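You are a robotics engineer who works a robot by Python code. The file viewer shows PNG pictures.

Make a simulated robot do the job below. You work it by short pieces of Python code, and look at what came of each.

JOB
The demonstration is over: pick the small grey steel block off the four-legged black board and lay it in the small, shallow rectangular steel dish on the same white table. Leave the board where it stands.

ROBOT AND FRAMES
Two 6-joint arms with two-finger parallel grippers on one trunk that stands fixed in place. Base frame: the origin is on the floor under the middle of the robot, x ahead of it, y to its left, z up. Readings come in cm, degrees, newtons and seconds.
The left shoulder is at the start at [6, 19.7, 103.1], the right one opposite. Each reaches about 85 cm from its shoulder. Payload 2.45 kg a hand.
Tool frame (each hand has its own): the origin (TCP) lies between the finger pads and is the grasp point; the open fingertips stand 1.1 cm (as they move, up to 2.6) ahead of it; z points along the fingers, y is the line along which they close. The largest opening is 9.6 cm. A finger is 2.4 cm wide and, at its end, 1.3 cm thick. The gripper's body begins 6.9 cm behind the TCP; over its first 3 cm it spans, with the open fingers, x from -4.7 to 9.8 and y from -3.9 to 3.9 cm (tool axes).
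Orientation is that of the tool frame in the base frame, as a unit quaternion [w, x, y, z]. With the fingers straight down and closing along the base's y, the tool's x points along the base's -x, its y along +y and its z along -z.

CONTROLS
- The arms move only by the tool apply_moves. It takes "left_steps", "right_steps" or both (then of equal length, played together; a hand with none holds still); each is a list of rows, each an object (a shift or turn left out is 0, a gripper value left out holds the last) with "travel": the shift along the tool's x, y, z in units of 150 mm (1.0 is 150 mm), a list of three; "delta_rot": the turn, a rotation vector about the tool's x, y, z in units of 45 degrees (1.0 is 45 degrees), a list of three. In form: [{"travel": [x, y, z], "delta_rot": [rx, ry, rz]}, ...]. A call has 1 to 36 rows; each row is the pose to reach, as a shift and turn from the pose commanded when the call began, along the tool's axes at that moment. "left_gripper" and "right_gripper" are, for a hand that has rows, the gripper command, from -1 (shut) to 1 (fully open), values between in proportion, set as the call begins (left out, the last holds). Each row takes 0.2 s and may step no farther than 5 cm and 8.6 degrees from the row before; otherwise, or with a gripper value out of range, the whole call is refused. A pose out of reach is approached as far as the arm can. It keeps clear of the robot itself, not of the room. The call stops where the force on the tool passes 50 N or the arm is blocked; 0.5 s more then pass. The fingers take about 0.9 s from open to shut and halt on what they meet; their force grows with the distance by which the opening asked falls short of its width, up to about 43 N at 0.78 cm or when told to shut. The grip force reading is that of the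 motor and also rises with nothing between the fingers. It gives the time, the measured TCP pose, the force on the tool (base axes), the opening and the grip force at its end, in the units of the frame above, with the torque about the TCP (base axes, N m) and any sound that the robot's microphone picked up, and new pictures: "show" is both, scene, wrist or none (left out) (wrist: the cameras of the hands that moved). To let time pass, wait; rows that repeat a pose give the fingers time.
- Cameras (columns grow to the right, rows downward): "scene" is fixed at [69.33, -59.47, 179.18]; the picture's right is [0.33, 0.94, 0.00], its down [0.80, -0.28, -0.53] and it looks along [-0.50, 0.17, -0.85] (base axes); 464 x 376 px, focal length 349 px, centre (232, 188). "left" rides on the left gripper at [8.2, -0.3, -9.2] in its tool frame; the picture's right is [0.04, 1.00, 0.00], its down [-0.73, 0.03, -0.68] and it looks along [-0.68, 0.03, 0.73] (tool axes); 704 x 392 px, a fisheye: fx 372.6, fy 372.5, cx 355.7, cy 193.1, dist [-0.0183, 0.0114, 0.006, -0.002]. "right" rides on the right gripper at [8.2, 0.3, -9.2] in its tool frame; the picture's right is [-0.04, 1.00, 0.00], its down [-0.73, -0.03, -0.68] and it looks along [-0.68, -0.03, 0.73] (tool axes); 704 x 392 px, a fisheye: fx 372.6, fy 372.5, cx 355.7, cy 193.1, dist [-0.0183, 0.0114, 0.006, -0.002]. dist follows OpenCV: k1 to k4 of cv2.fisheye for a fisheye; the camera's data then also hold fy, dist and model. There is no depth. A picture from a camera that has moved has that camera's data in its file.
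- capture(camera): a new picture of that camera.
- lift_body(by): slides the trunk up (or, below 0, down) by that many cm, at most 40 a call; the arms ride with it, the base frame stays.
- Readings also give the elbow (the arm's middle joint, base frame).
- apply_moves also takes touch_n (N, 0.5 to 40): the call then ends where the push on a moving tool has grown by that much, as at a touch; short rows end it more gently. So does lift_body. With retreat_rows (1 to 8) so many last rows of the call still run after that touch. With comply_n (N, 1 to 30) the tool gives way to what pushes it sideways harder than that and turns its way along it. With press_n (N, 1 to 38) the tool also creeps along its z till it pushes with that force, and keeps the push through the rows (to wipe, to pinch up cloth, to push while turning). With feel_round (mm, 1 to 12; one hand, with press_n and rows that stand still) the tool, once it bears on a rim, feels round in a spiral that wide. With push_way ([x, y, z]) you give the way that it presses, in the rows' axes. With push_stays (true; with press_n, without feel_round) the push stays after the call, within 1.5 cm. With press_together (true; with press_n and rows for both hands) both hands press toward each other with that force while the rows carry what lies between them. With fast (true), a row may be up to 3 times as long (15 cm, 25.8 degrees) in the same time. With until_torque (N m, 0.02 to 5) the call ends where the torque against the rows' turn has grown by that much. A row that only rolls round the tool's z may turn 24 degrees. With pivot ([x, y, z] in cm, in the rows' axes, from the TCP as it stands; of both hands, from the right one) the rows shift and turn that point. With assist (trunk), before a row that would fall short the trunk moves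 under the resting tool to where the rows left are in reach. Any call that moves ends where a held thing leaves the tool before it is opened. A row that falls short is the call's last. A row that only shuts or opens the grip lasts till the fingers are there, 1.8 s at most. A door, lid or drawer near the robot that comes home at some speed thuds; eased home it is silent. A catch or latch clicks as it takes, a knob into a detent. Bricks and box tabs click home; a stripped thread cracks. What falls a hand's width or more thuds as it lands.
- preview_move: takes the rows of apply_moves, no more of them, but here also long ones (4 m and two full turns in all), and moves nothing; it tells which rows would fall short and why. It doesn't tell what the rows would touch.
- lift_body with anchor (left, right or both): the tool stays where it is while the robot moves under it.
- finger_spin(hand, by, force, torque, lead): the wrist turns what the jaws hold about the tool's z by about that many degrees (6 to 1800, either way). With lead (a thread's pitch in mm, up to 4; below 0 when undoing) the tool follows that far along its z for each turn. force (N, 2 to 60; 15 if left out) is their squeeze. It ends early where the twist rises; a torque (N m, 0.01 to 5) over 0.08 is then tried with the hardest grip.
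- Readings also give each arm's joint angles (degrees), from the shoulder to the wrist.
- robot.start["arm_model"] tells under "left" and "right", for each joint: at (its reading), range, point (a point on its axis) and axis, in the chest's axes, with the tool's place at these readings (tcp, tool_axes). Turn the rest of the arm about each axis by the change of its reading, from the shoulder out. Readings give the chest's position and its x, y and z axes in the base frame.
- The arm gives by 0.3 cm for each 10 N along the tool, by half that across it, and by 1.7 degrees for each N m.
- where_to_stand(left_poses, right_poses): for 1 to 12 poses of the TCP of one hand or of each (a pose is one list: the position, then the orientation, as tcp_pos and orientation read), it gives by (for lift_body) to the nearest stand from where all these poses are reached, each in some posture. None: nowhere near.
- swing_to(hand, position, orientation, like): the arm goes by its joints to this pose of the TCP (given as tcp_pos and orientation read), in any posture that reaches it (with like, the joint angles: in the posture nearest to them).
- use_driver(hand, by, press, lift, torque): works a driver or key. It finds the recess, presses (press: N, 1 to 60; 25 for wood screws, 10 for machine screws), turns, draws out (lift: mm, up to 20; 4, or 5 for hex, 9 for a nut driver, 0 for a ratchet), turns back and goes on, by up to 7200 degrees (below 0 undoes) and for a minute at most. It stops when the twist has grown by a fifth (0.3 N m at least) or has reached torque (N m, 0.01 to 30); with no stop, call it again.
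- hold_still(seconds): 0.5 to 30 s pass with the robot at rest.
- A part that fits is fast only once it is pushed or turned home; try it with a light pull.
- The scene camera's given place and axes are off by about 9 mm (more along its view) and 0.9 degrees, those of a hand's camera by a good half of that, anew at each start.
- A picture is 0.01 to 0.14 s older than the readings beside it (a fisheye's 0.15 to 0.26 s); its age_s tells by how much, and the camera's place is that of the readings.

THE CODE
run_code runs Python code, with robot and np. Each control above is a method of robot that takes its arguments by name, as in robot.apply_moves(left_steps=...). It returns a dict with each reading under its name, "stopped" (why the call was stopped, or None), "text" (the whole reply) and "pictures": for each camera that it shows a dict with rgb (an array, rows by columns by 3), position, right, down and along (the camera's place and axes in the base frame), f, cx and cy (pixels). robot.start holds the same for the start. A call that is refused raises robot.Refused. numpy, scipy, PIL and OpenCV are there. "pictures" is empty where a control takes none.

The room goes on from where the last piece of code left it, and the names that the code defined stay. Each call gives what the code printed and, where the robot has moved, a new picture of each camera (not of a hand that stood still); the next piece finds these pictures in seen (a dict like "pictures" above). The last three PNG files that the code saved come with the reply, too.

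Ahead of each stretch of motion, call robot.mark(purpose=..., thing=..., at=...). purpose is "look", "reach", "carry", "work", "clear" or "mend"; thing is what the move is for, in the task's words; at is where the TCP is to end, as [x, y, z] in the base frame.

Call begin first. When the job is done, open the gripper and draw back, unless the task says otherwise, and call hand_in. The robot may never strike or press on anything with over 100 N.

Request:
begin()

```text
The code runs in /workdir/runs/start0.
time: 0.0
left_tcp_pos: [29.93, -5.53, 124.7]
left_orientation: [0.0, 0.0, 1.0, 0.0]
left_force: [-0.1, 0.4, -1.0]
left_moment: [0.02, 0.0, -0.01]
left_finger_gap: 9.62
left_finger_force: 0.1
left_joint angles: [-58.5, 24.3, 0.0, 65.8, -10.7, 106.8, 56.9]
left_elbow: [15.03, 16.13, 135.02]
right_tcp_pos: [37.4, -39.75, 121.42]
right_orientation: [0.0, 0.0, 1.0, 0.0]
right_force: [0.6, -0.3, -0.6]
right_moment: [0.0, 0.01, -0.02]
right_finger_gap: 9.61
right_finger_force: 0.0
right_joint angles: [8.8, 3.3, 0.0, 69.6, -20.3, 103.1, -14.2]
right_elbow: [11.68, -32.1, 134.0]
trunk travel left (down, up): [-50.6, 8.4]
chest position: [0.04, -0.02, 102.87]
chest axes: [[1.0, 0.0004, -0.0004], [-0.0004, 1.0, 0.0], [0.0004, 0.0, 1.0]]
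at 0 s; pictures: scene, right, left
```

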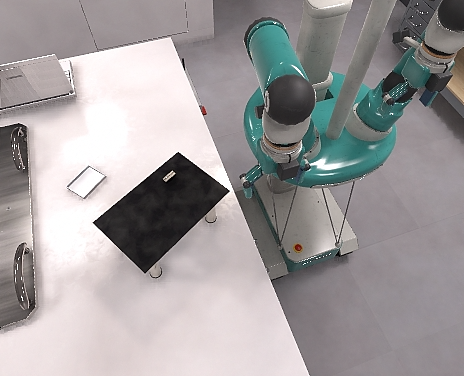

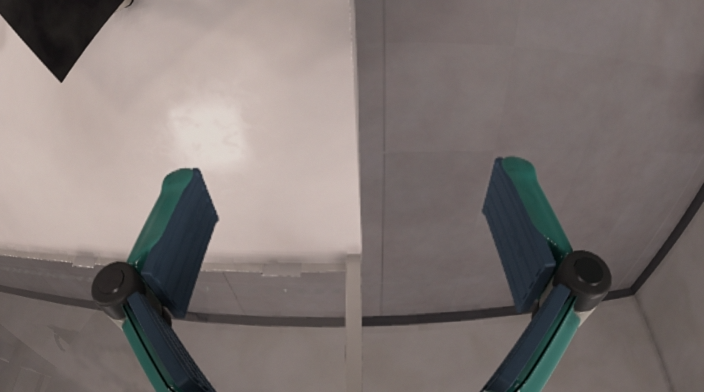

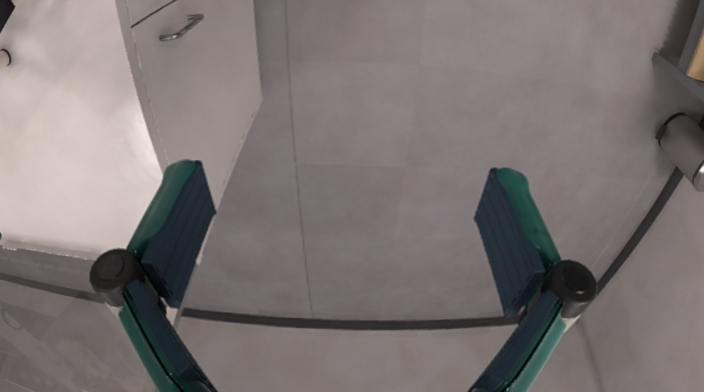

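```python
from PIL import Image
import cv2
S=robot.start
print(S.keys())
for k,v in S['pictures'].items():
    print(k,{a:b for a,b in v.items() if a!='rgb'})
print(S['arm_model'])
im=Image.fromarray(S['pictures']['scene']['rgb'])
im.resize((464*3,376*3),Image.LANCZOS).save('a.png')
im.crop((50,135,250,295)).resize((1400,1120),Image.LANCZOS).save('b.png')
```

```text
dict_keys(['stopped', 'text', 'time', 'left_tcp_pos', 'left_orientation', 'left_force', 'left_moment', 'left_finger_gap', 'left_finger_force', 'left_joint angles', 'left_elbow', 'right_tcp_pos', 'right_orientation', 'right_force', 'right_moment', 'right_finger_gap', 'right_finger_force', 'right_joint angles', 'right_elbow', 'trunk travel left (down, up)', 'chest position', 'chest axes', 'pictures', 'arm_model'])
scene {'position': array([ 69.33, -59.47, 179.18]), 'right': array([0.3273, 0.9449, 0.    ]), 'down': array([ 0.8019, -0.2777, -0.529 ]), 'along': array([-0.4999,  0.1731, -0.8486]), 'f': 348.8, 'cx': 232.0, 'cy': 188.0, 'age_s': 0.108}
right {'position': array([ 29.06, -39.4 , 130.55]), 'right': array([4.000e-02, 9.992e-01, 4.000e-04]), 'down': array([ 0.7336, -0.0296,  0.679 ]), 'along': array([ 0.6784, -0.0269, -0.7342]), 'f': 372.6, 'cx': 355.7, 'cy': 193.1, 'fy': 372.5, 'dist': array([-0.0183,  0.0114,  0.006 , -0.002 ]), 'model': 'fisheye', 'age_s': 0.168}
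left {'position': array([ 21.58,  -5.99, 134.01]), 'right': array([-0.0404,  0.9992, -0.0029]), 'down': array([0.7329, 0.0315, 0.6797]), 'along': array([ 0.6792,  0.0253, -0.7336]), 'f': 372.6, 'cx': 355.7, 'cy': 193.1, 'fy': 372.5, 'dist': array([-0.0183,  0.0114,  0.006 , -0.002 ]), 'model': 'fisheye', 'age_s': 0.239}
{'left': {'at': [-58.47, 24.29, 0.0, 65.8, -10.74, 106.77, 56.9], 'range': [[-129.0, 129.0], [-84.0, 118.0], [0.0, 0.0], [2.0, 147.0], [-164.0, 164.0], [-115.0, 115.0], [-172.0, 172.0]], 'point': [[5.97, 14.3, -14.7], [5.96, 19.72, 0.15], [8.12, 19.55, 9.96], [14.84, 16.07, 32.42], [19.62, 9.97, 38.41], [29.75, -5.57, 44.05], [29.76, -5.59, 37.05]], 'axis': [[-0.0003, 0.3429, 0.9394], [0.8525, 0.4912, -0.179], [0.0, 0.0, 0.0], [0.8525, 0.4912, -0.179], [-0.5228, 0.8013, -0.291], [0.8376, 0.5462, -0.0007], [-0.0008, 0.0026, 1.0]], 'slides': [False, False, False, False, False, False, False], 'tcp': [29.77, -5.63, 21.89], 'tool_axes': [[-1.0, -0.0001, -0.0008], [-0.0001, 1.0, -0.0026], [0.0008, -0.0026, -1.0]]}, 'right': {'at': [8.83, 3.29, 0.0, 69.55, -20.35, 103.12, -14.21], 'range': [[-129.0, 129.0], [-84.0, 118.0], [0.0, 0.0], [2.0, 147.0], [-164.0, 164.0], [-115.0, 115.0], [-172.0, 172.0]], 'point': [[5.97, -14.29, -14.7], [5.96, -19.72, 0.15], [6.53, -23.24, 9.54], [11.35, -31.89, 31.07], [18.93, -35.09, 36.39], [37.24, -39.72, 40.79], [37.24, -39.72, 33.79]], 'axis': [[0.0003, 0.3429, -0.9394], [0.1533, 0.9283, 0.3389], [0.0, 0.0, 0.0], [0.1533, 0.9283, 0.3389], [0.9441, -0.2389, 0.2272], [0.2452, 0.9695, 0.0003], [0.0003, 0.0002, -1.0]], 'slides': [False, False, False, False, False, False, False], 'tcp': [37.25, -39.71, 18.63], 'tool_axes': [[-1.0, -0.0003, -0.0003], [-0.0003, 1.0, 0.0002], [0.0003, 0.0002, -1.0]]}}
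at 0 s; pictures: a.png, b.png
```

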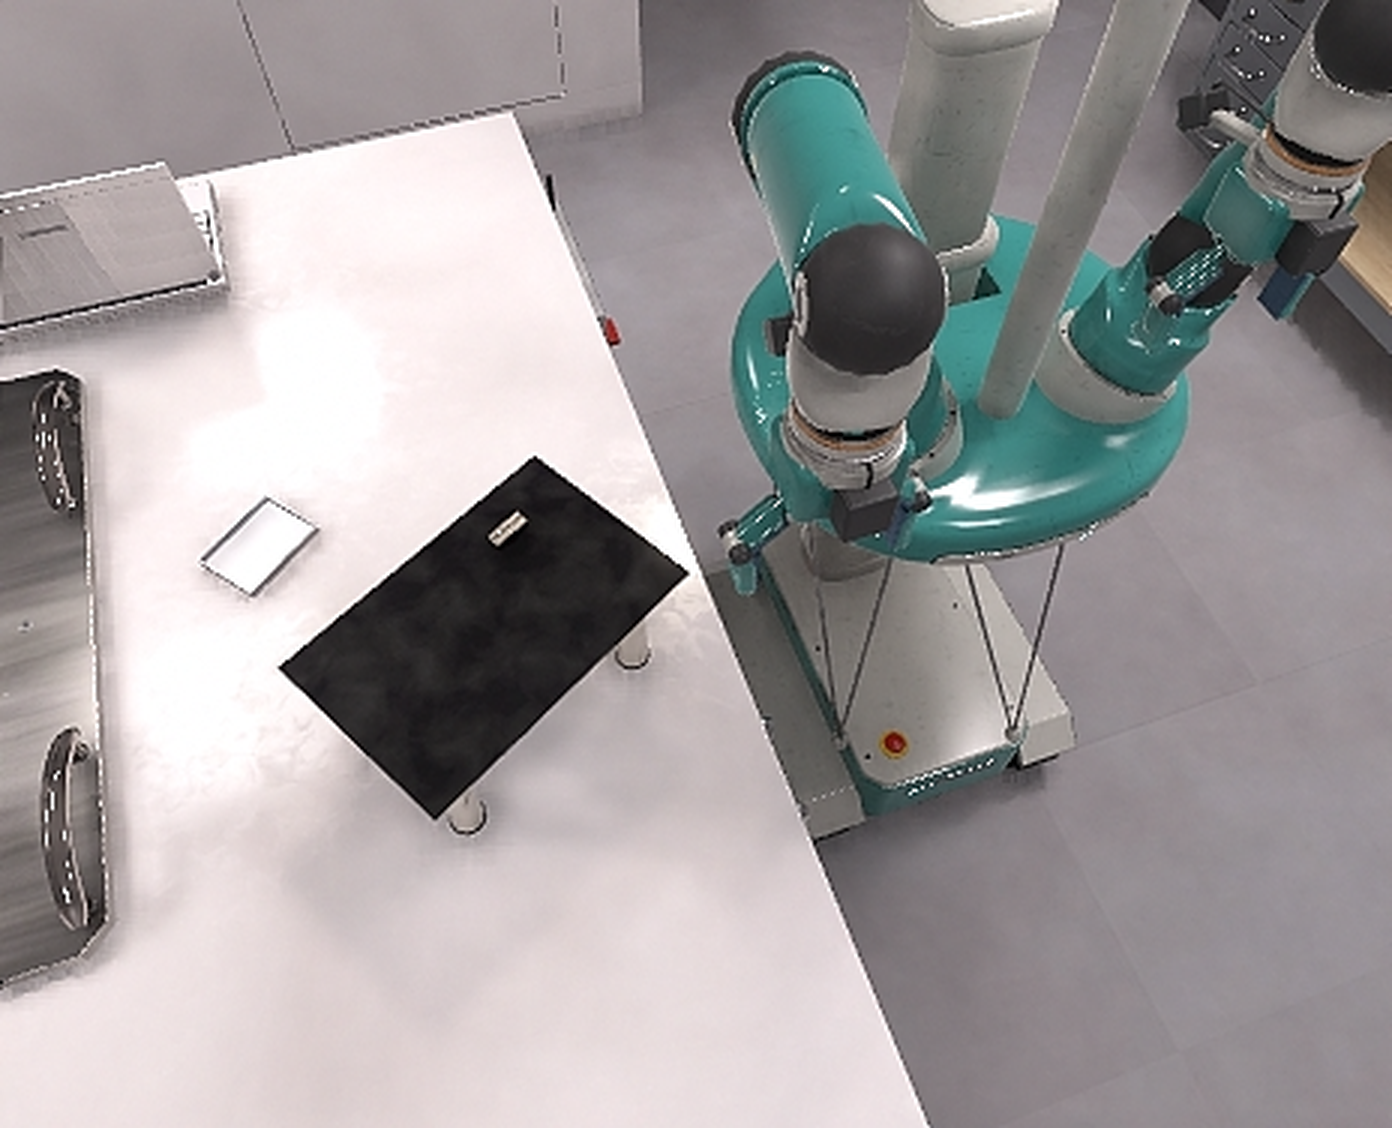

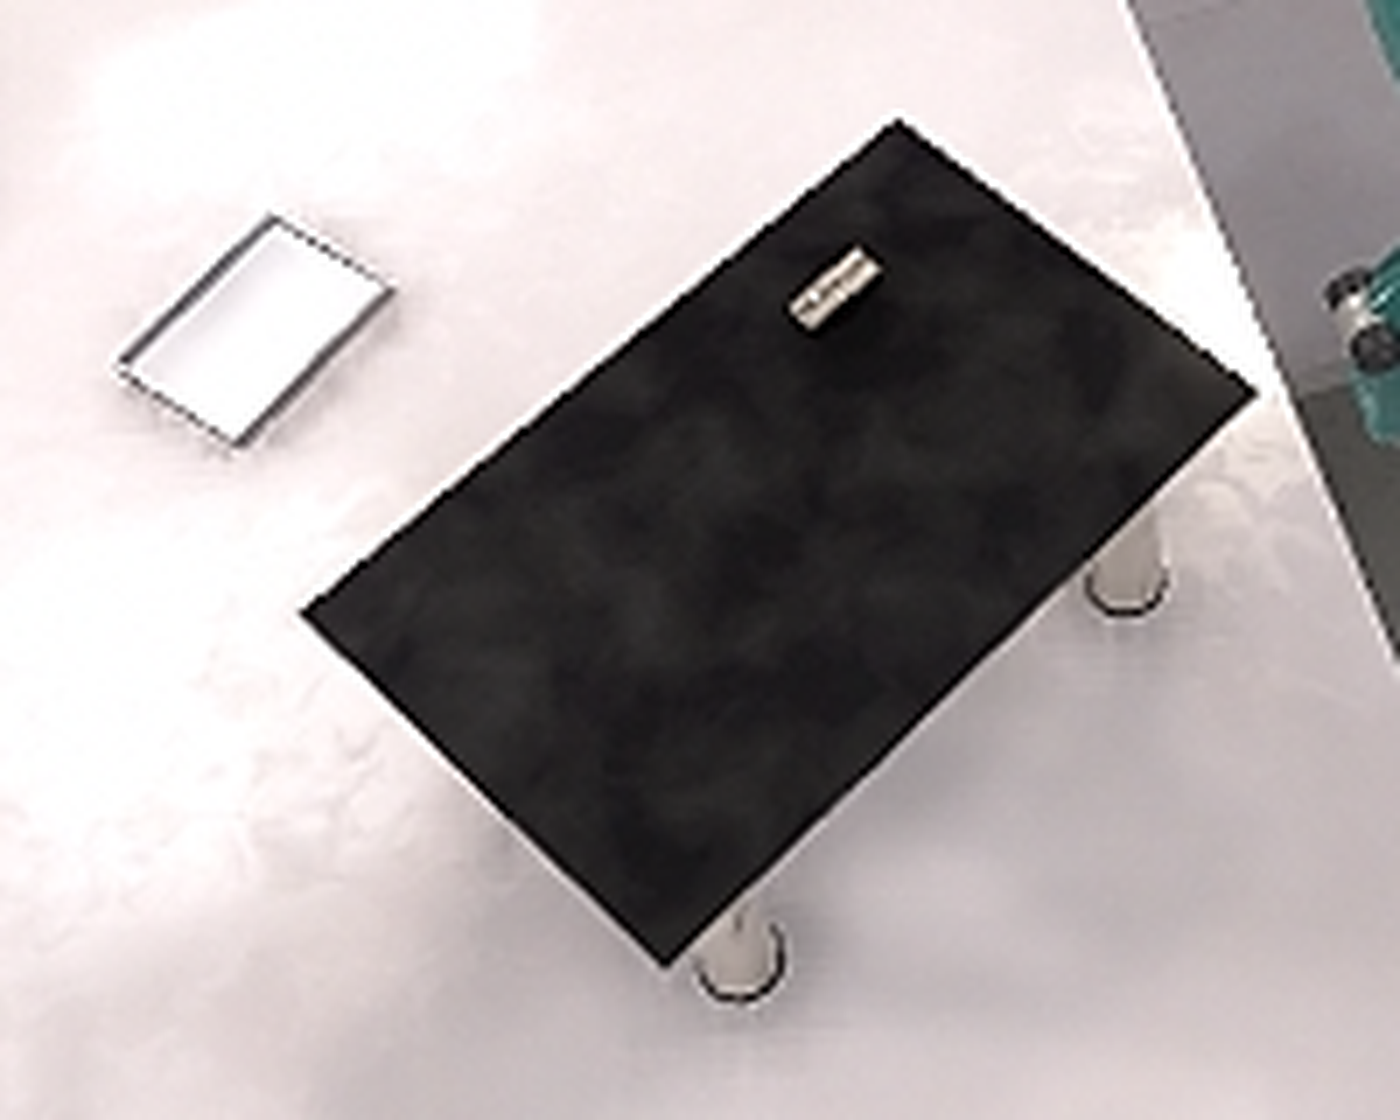

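```python
def ray(p,u,v):
    if p.get('model')=='fisheye':
        K=np.array([[p['f'],0,p['cx']],[0,p['fy'],p['cy']],[0,0,1]])
        x,y=cv2.fisheye.undistortPoints(np.array([[[u,v]]],float),K,np.array(p['dist'],float))[0,0]
    else:
        x,y=(u-p['cx'])/p['f'],(v-p['cy'])/p['f']
    d=np.array(p['along'])+x*np.array(p['right'])+y*np.array(p['down'])
    return np.array(p['position'],float),d/np.linalg.norm(d)
def proj(p,X):
    X=np.atleast_2d(X)-p['position']
    c=np.stack([X@p['right'],X@p['down'],X@p['along']],1)
    if p.get('model')=='fisheye':
        r=np.hypot(c[:,0],c[:,1]);th=np.arctan2(r,c[:,2]);k=p['dist']
        td=th*(1+k[0]*th**2+k[1]*th**4+k[2]*th**6+k[3]*th**8)
        return np.stack([p['cx']+p['f']*td*c[:,0]/r,p['cy']+p['fy']*td*c[:,1]/r],1)
    return np.stack([p['cx']+p['f']*c[:,0]/c[:,2],p['cy']+p['f']*c[:,1]/c[:,2]],1)
def onz(p,u,v,z):
    o,d=ray(p,u,v);return o+d*(z-o[2])/d[2]
def tri(rs):
    A=sum(np.eye(3)-np.outer(d,d) for o,d in rs);b=sum((np.eye(3)-np.outer(d,d))@o for o,d in rs)
    X=np.linalg.solve(A,b);return X,[np.linalg.norm(np.cross(X-o,d)) for o,d in rs]
P=S['pictures'];sc=P['scene'];r0=P['right'];l0=P['left']
def b2s(x,y):return (50+x/7-0.5,135+y/7-0.5)
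np.set_printoptions(precision=2,suppress=True)
print(tri([ray(sc,*b2s(667,970)),ray(r0,62,82)]))
Image.fromarray(r0['rgb']).crop((0,0,200,120)).resize((1200,720),Image.LANCZOS).save('a.png')
Image.fromarray(l0['rgb']).crop((0,0,200,120)).resize((1200,720),Image.LANCZOS).save('b.png')
for z in (70,75,80,85,90,95):
    print(z,'edge sc',onz(sc,171,38,z),onz(sc,310,375,z),'r',onz(r0,352,5,z),onz(r0,361,250,z),'l',onz(l0,117,3,z),onz(l0,163,170,z))
```

```text
(array([ 38.79, -69.83, 101.97]), [np.float64(0.042740998861196616), np.float64(0.04274099886118573)])
70 edge sc [-89.23 -37.1   70.  ] [ 69.64 -36.76  70.  ] r [ 43.8  -40.56  70.  ] [105.22 -41.05  70.  ] l [ 33.44 -51.22  70.  ] [ 75.18 -51.11  70.  ]
75 edge sc [-81.96 -38.12  75.  ] [ 69.63 -37.8   75.  ] r [ 42.58 -40.47  75.  ] [ 98.93 -40.91  75.  ] l [ 32.51 -47.69  75.  ] [ 71.   -47.59  75.  ]
80 edge sc [-74.7  -39.15  80.  ] [ 69.61 -38.84  80.  ] r [ 41.37 -40.37  80.  ] [ 92.65 -40.78  80.  ] l [ 31.59 -44.16  80.  ] [ 66.81 -44.06  80.  ]
85 edge sc [-67.44 -40.17  85.  ] [ 69.6  -39.88  85.  ] r [ 40.15 -40.28  85.  ] [ 86.36 -40.64  85.  ] l [ 30.66 -40.62  85.  ] [ 62.62 -40.54  85.  ]
90 edge sc [-60.18 -41.2   90.  ] [ 69.58 -40.92  90.  ] r [ 38.93 -40.18  90.  ] [ 80.07 -40.5   90.  ] l [ 29.73 -37.09  90.  ] [ 58.44 -37.01  90.  ]
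95 edge sc [-52.92 -42.22  95.  ] [ 69.57 -41.96  95.  ] r [ 37.72 -40.08  95.  ] [ 73.78 -40.37  95.  ] l [ 28.81 -33.56  95.  ] [ 54.25 -33.49  95.  ]
at 0 s; pictures: a.png, b.png
```

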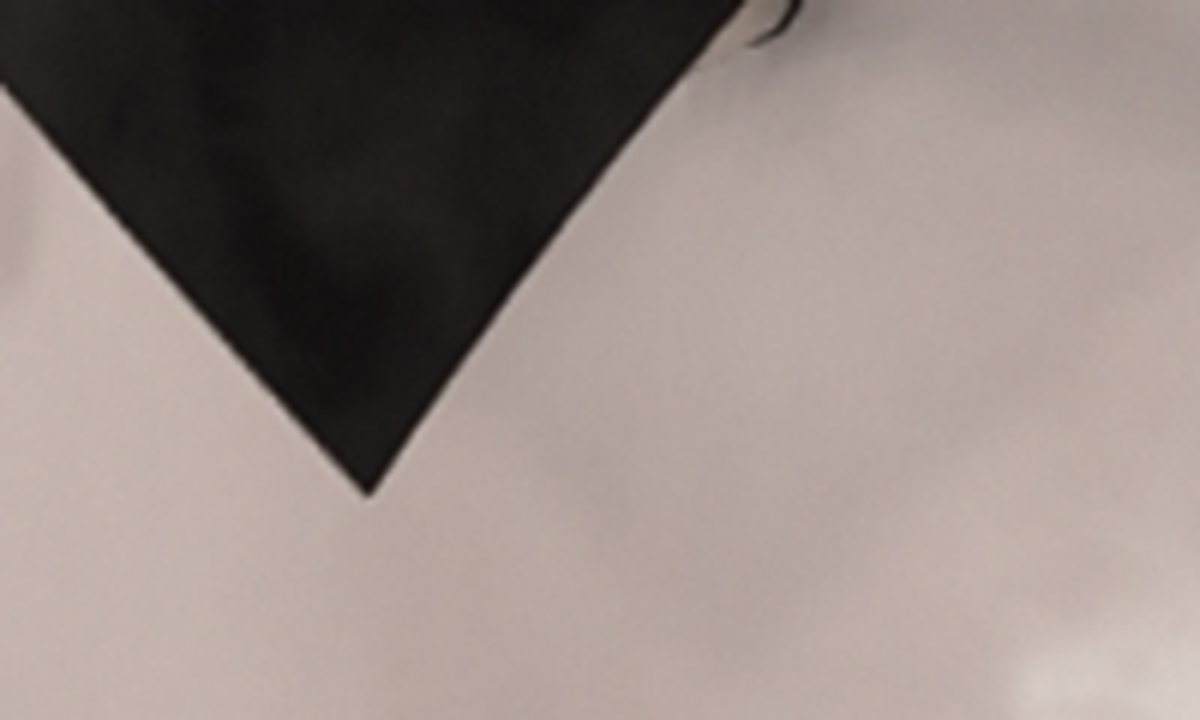

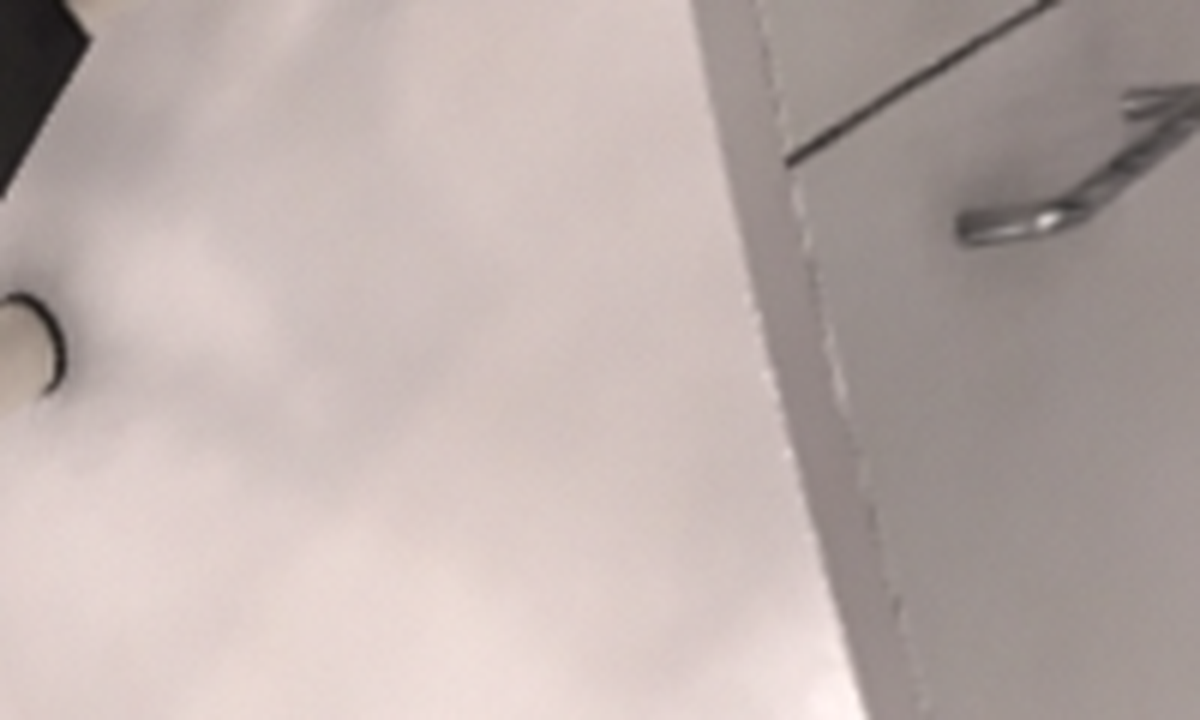

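```python
print(tri([ray(sc,*b2s(1260,392)),ray(l0,14.5,6)]))
print(tri([ray(sc,*b2s(740,958)),ray(l0,3,58)]))
for n,pts,z in [('board',[(898,117),(1260,392),(667,970),(299,611)],102),('block',[(858,248),(881,267),(811,331),(789,307)],103),('dish',[(272,213),(398,288),(236,451),(114,368)],87),('feet',[(1127,580),(740,958)],85.5)]:
    Q=np.array([onz(sc,*b2s(*q),z) for q in pts]);print(n,Q,Q.mean(0),np.linalg.norm(Q-np.roll(Q,-1,0),axis=1),[np.degrees(np.arctan2(*(Q[(i+1)%4]-Q[i])[[1,0]])) for i in range(4)])
ims=[robot.capture(camera='scene')['pictures']['scene']['rgb'].astype(float) for i in range(6)]
av=np.mean(ims,0)
g=(255*(av/255)**0.6).astype(np.uint8)
Image.fromarray(g).crop((150,158,190,194)).resize((1200,1080),Image.BICUBIC).save('a.png')
Image.fromarray(av.astype(np.uint8)).crop((60,158,114,204)).resize((1080,920),Image.BICUBIC).save('b.png')
```

```text
(array([ 24.55, -44.36, 101.54]), [np.float64(0.4265864771882349), np.float64(0.42658647718823084)])
(array([ 34.23, -68.67,  87.57]), [np.float64(0.6588552686534417), np.float64(0.6588552686534488)])
board [[  7.48 -54.07 102.  ]
 [ 24.37 -44.59 102.  ]
 [ 38.84 -69.8  102.  ]
 [ 21.86 -79.41 102.  ]] [ 23.14 -61.97 102.  ] [19.37 29.07 19.51 29.14] [np.float64(29.28427368659119), np.float64(-60.149065146907), np.float64(-150.50053753769043), np.float64(119.57901234877286)]
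block [[ 13.88 -57.14 103.  ]
 [ 15.02 -56.53 103.  ]
 [ 16.98 -59.7  103.  ]
 [ 15.66 -60.23 103.  ]] [ 15.39 -58.4  103.  ] [1.29 3.72 1.42 3.56] [np.float64(28.230008881943377), np.float64(-58.34325823126783), np.float64(-158.06945031615638), np.float64(119.89113656352751)]
dish [[ -8.59 -81.86  87.  ]
 [ -2.45 -76.96  87.  ]
 [  3.87 -84.9   87.  ]
 [ -2.27 -89.55  87.  ]] [ -2.36 -83.32  87.  ] [ 7.86 10.15  7.7   9.95] [np.float64(38.64258577949271), np.float64(-51.48509007049601), np.float64(-142.84100033004557), np.float64(129.45248323772103)]
Traceback (most recent call last):
  File "code3", line 5, in <module>
    Q=np.array([onz(sc,*b2s(*q),z) for q in pts]);print(n,Q,Q.mean(0),np.linalg.norm(Q-np.roll(Q,-1,0),axis=1),[np.degrees(np.arctan2(*(Q[(i+1)%4]-Q[i])[[1,0]])) for i in range(4)])
                                                                                                                                        ~^^^^^^^^^
IndexError: index 2 is out of bounds for axis 0 with size 2
at 0 s; pictures: none, as the robot has not moved
```

```python
ims=[robot.capture(camera='scene')['pictures']['scene']['rgb'].astype(float) for i in range(4)]
av=np.mean(ims,0)
g=(255*(av/255)**0.6).astype(np.uint8)
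Image.fromarray(g).crop((150,158,190,194)).resize((1000,900),Image.BICUBIC).save('a.png')
Image.fromarray(av.astype(np.uint8)).crop((60,158,114,204)).resize((1080,920),Image.BICUBIC).save('b.png')
from scipy.spatial.transform import Rotation as R, Slerp
def q2R(q):return R.from_quat([q[1],q[2],q[3],q[0]])
def R2q(r):x,y,z,w=r.as_quat();return [float(w),float(x),float(y),float(z)]
R0=q2R([0,0,1,0])
def down(yaw,tilt=0):return R.from_euler('z',yaw,degrees=True)*R0*R.from_euler('y',tilt,degrees=True)
cur=[np.array(S['right_tcp_pos']),q2R(S['right_orientation'])]
def rows(poses,c=None):
    p0,r0_=c or cur
    return [{'travel':(r0_.inv().apply(np.array(p)-p0)/15).tolist(),'delta_rot':((r0_.inv()*r).as_rotvec(degrees=True)/45).tolist()} for p,r in poses]
for yaw in (-60,120):
    ps=[([15.4,-58.4,113],down(yaw)),([15.4,-58.4,103],down(yaw)),([15.4,-58.4,108],down(yaw)),([-2.4,-83.3,106],down(yaw+9)),([-2.4,-83.3,87],down(yaw+9))]
    print(robot.preview_move(right_steps=rows(ps))['text'])
    print(robot.where_to_stand(right_poses=[list(p)+R2q(r) for p,r in ps])['text'])
```

```text
right hand would fall short: row 4, 5 (row 4: the arm is stretched; short by 8.3 cm and 2.0 degrees; no clear posture reaches the last pose from here; it does with the tool turned by [-19.0, 23.0, 0.0] degrees about the base axes; with assist the robot looks for a place from which the rows are in reach)
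by: None
right hand would fall short: row 1, 2, 3, 4, 5 (row 1: joint 6 at its end (1 is at the shoulder); short by 3.0 cm and 12.0 degrees; no clear posture reaches the last pose from here; it does with the tool turned by [-23.0, -19.0, 0.0] degrees about the base axes; with assist the robot looks for a place from which the rows are in reach)
by: None
at 0 s; pictures: scene, a.png, b.png
```

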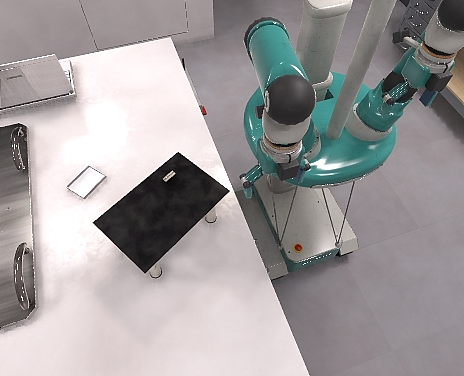

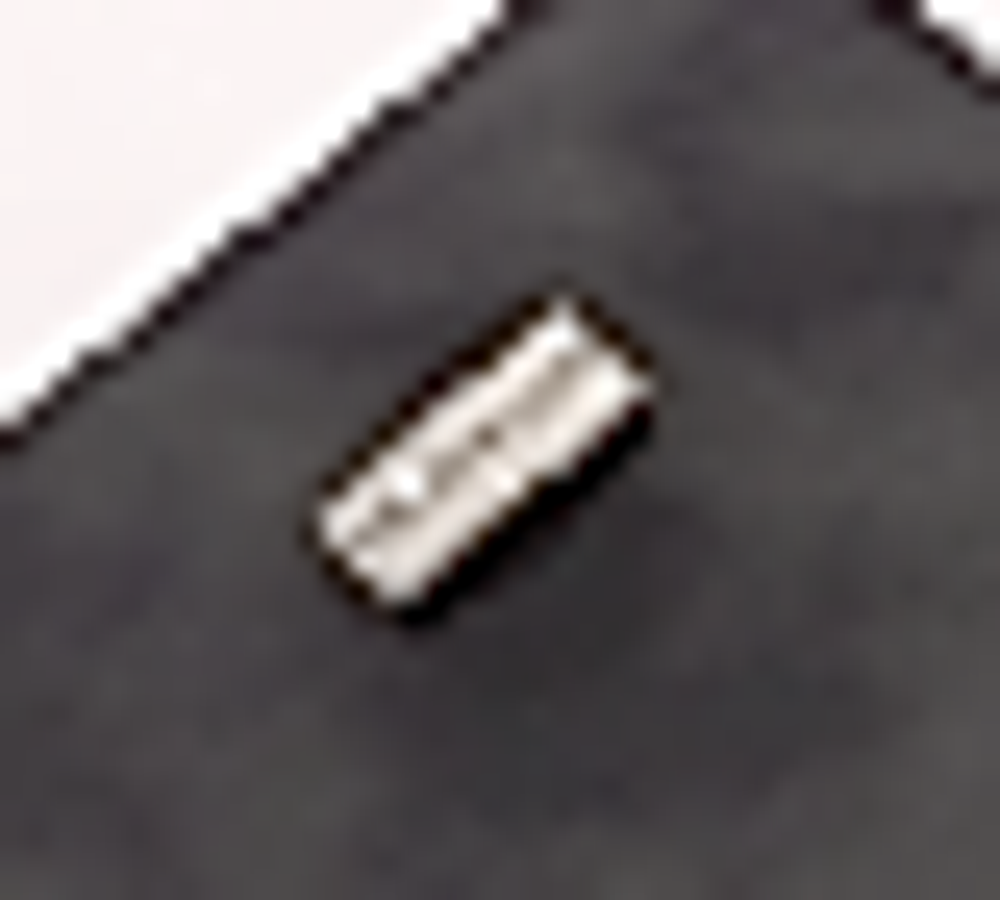

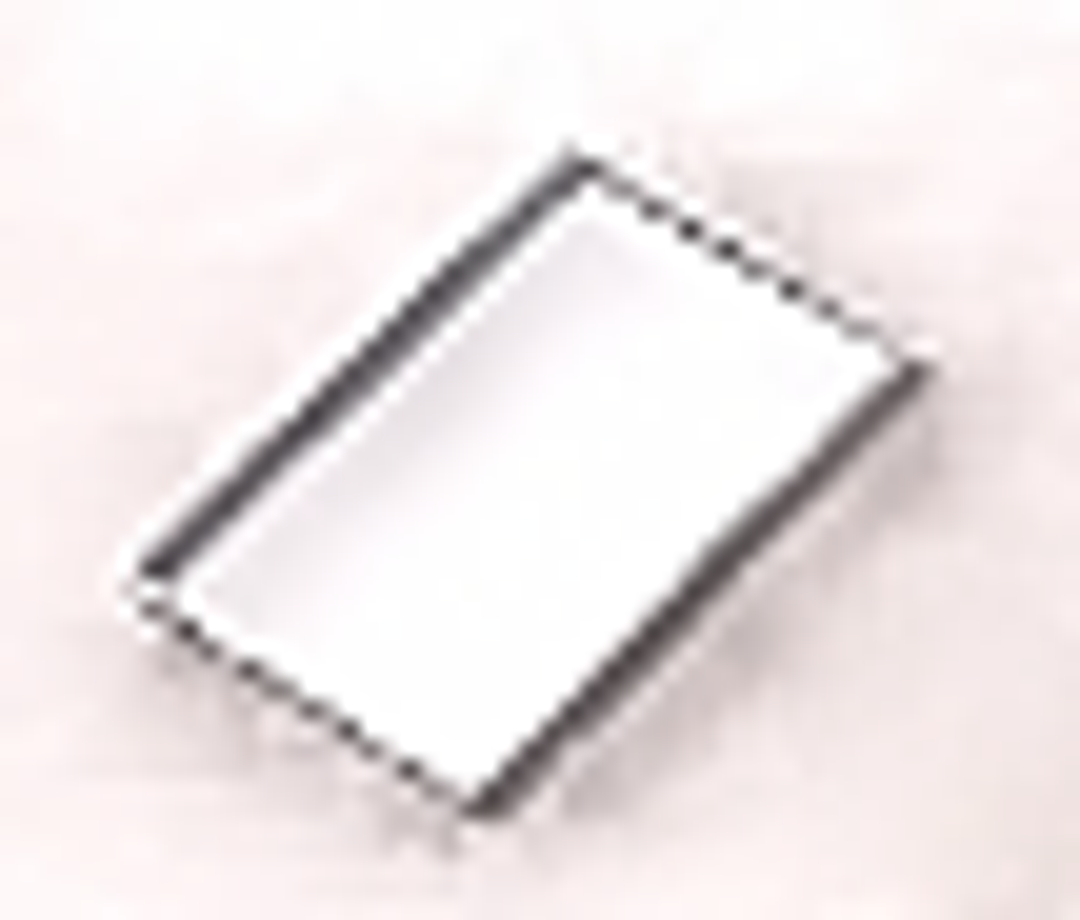

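```python
print(down(-60,20).as_matrix(),down(-60,-20).as_matrix())
for t in (-14,-18,-22):
  for yd in (-51,-70,-90):
    rg=down(-60,t);rd=down(yd,t)
    zg=rg.apply([0,0,1]);zd=rd.apply([0,0,1])
    G=np.array([15.4,-58.4,102.5])-2.2*zg;D=np.array([-3,-83.6,86])-2.2*zd
    ps=[(G-9*zg,rg),(G,rg),(G+[0,0,4],rg),([6,-69,107],down((yd-60)/2,t)),(D+[0,0,8]-2*zd,rd),(D,rd),(D+[0,-2,0],rd)]
    print(t,yd,robot.preview_move(right_steps=rows(ps))['text'])
```

```text
[[-0.47  0.87 -0.17]
 [ 0.81  0.5   0.3 ]
 [ 0.34  0.   -0.94]] [[-0.47  0.87  0.17]
 [ 0.81  0.5  -0.3 ]
 [-0.34  0.   -0.94]]
-14 -51 right hand would fall short: row 7 (row 7: the arm is stretched; short by 0.6 cm and 0.0 degrees; no clear posture reaches the last pose from here; it does with the tool turned by [-15.0, 1.0, -3.0] degrees about the base axes; with assist the robot looks for a place from which the rows are in reach)
-14 -70 every row is in reach
-14 -90 every row is in reach
-18 -51 every row is in reach
-18 -70 every row is in reach
-18 -90 every row is in reach
-22 -51 every row is in reach
-22 -70 every row is in reach
-22 -90 every row is in reach
at 0 s; pictures: scene
```

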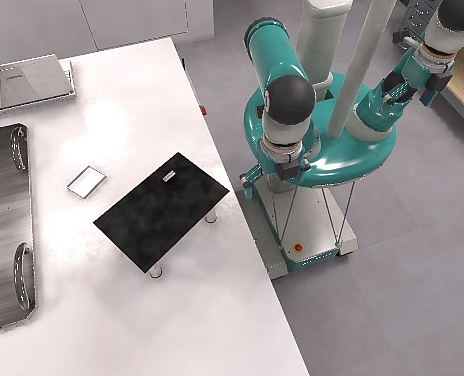

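```python
def ease(n):
    t=np.arange(1,n+1)/n;return 0.35*t+0.65*(3*t**2-2*t**3)
def line(p,r,n):
    sl=Slerp([0,1],R.concatenate([cur[1],r]))
    return [(cur[0]+(np.array(p)-cur[0])*s,sl(min(s,1))) for s in ease(n)]
def go(poses,**k):
    global cur,last
    last=robot.apply_moves(right_steps=rows(poses),**k)
    print(last['text'])
    if last['stopped'] is None: cur=[np.array(poses[-1][0],float),poses[-1][1]]
    else: cur=[np.array(last['right_tcp_pos']),q2R(last['right_orientation'])]
    return last
def gap(g):return 2*g/9.6-1
rg=down(-60,-16);zg=rg.apply([0,0,1])
G=np.array([15.4,-58.4,102.5])-2.2*zg
pre=G-7.5*zg
ps=line(pre,rg,12)
print(robot.preview_move(right_steps=rows(ps))['text'])
robot.mark(purpose='reach',thing='small grey steel block',at=pre.tolist())
go(ps,right_gripper=gap(3.6));
```

```text
every row is in reach
time: 3.6
left_tcp_pos: [29.9, -5.5, 124.68]
left_orientation: [0.0, 0.0, 1.0, 0.0]
left_force: [0.3, 0.2, -0.4]
left_moment: [0.01, -0.02, 0.02]
left_finger_gap: 9.62
left_finger_force: 0.0
left_joint angles: [-58.5, 24.2, 0.0, 65.9, -10.7, 106.7, 56.9]
left_elbow: [15.03, 16.13, 135.02]
right_tcp_pos: [14.02, -56.0, 112.01]
right_orientation: [0.118, 0.496, 0.857, -0.071]
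right_force: [0.2, -1.0, -0.6]
right_moment: [0.01, 0.02, 0.02]
right_finger_gap: 3.56
right_finger_force: 0.0
right_joint angles: [75.3, -20.8, 0.0, 104.6, -0.6, 61.6, -16.5]
right_elbow: [4.06, -23.18, 136.54]
right joints allow a turn about the tool's z of: [190.0, -150.0]
trunk travel left (down, up): [-50.6, 8.4]
chest position: [0.01, -0.02, 102.87]
chest axes: [[1.0, 0.0003, -0.0002], [-0.0003, 1.0, 0.0], [0.0002, 0.0, 1.0]]
at 4 s; pictures: scene, right
```

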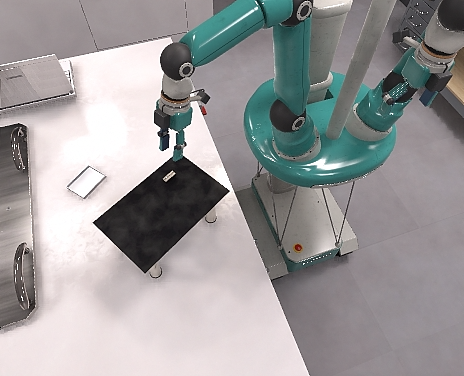

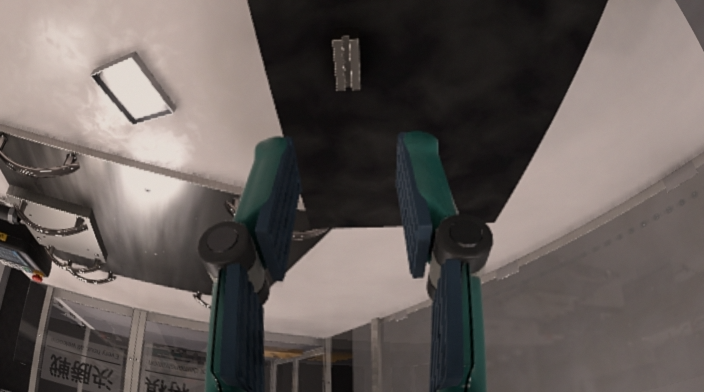

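```python
def grab(c,n=4):
    ps=[robot.capture(camera=c)['pictures'][c] for i in range(n)]
    p=dict(ps[-1]);p['rgb']=np.mean([q['rgb'] for q in ps],0).astype(np.uint8);return p
def crop(p,box,s,name,gam=1):
    a=(255*(p['rgb']/255.)**gam).astype(np.uint8)
    Image.fromarray(a).crop(box).resize(((box[2]-box[0])*s,(box[3]-box[1])*s),Image.BICUBIC).save(name)
r1=grab('right');s1=grab('scene')
print({a:b for a,b in r1.items() if a!='rgb'})
crop(r1,(305,22,390,104),12,'a.png',0.6)
crop(r1,(220,110,520,290),5,'b.png',0.6)
crop(s1,(140,95,215,190),11,'c.png',0.8)
```

```text
{'position': array([  9.13, -46.82, 118.69]), 'right': array([0.89, 0.46, 0.01]), 'down': array([ 0.23, -0.47,  0.85]), 'along': array([ 0.4 , -0.75, -0.52]), 'f': 372.6, 'cx': 355.7, 'cy': 193.1, 'fy': 372.5, 'dist': array([-0.02,  0.01,  0.01, -0.  ]), 'model': 'fisheye', 'age_s': 0.178}
at 4 s; pictures: a.png, b.png, c.png
```

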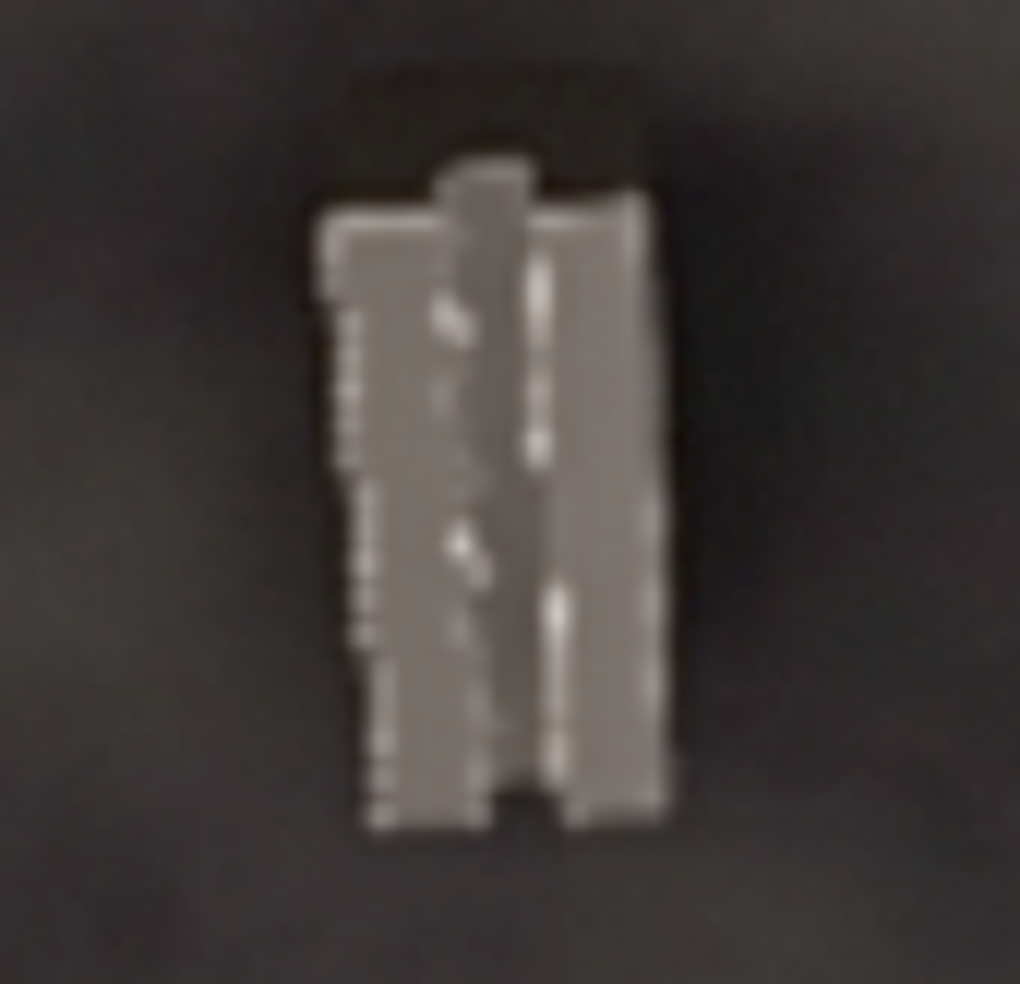

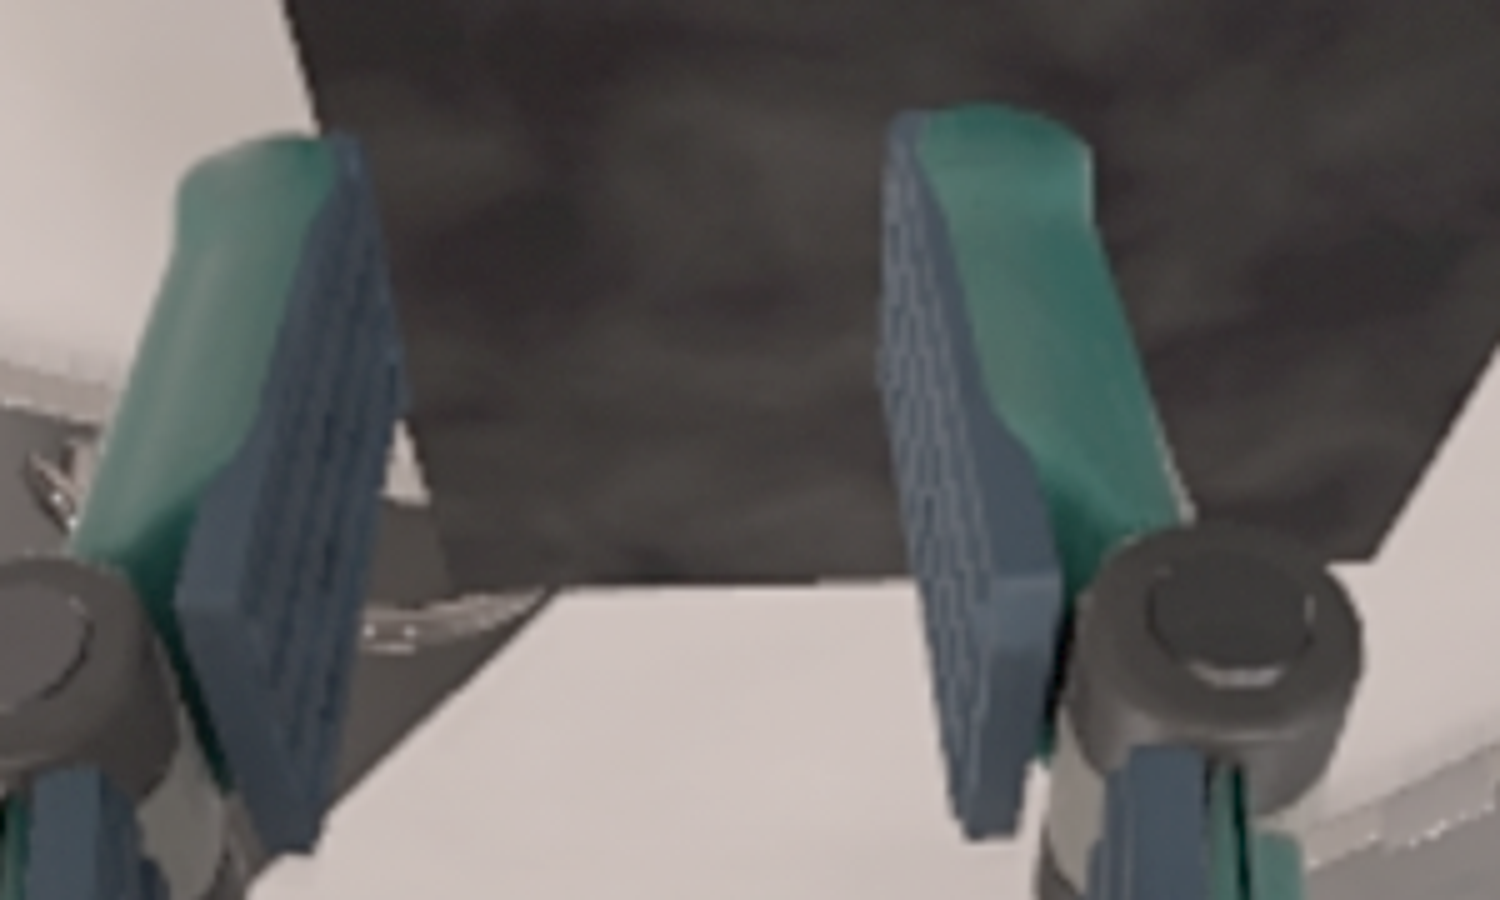

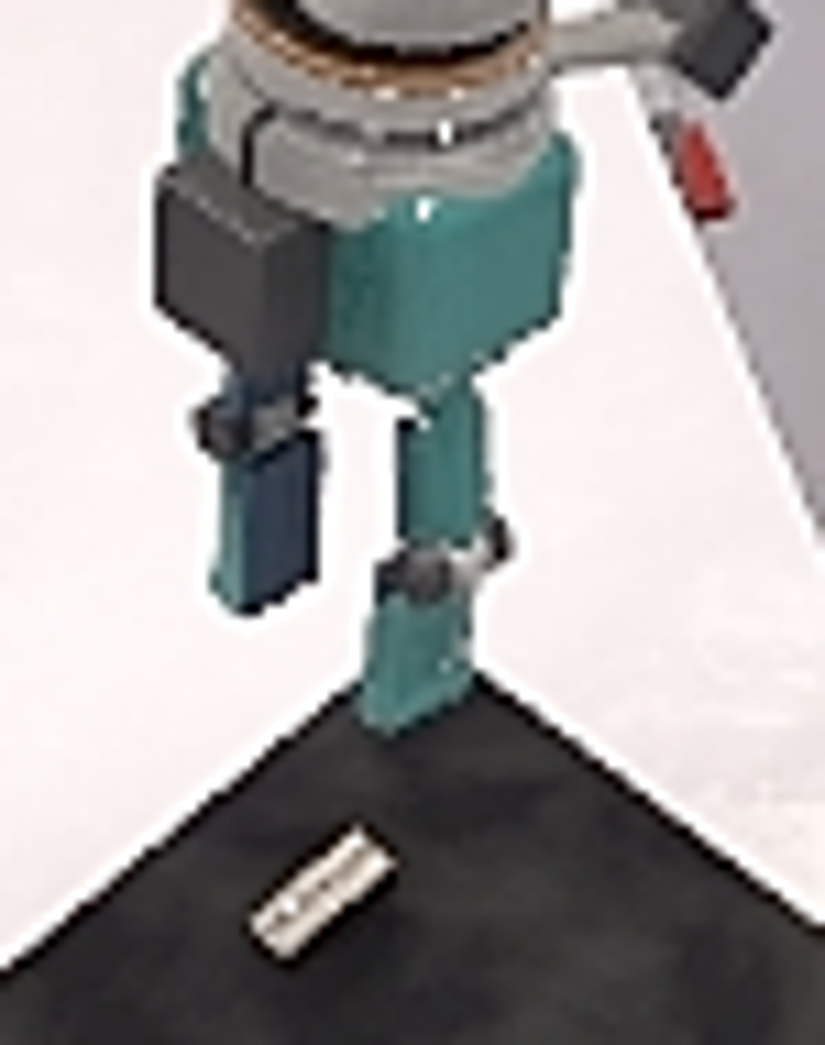

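```python
crop(r1,(80,40,190,135),10,'a.png',1)
a=(255*(r0['rgb']/255.)**0.6).astype(np.uint8)
Image.fromarray(np.hstack([a[145:325,140:230],a[145:325,475:565]])).resize((1080,1080),Image.BICUBIC).save('b.png')
```

```text
at 4 s; pictures: a.png, b.png
```

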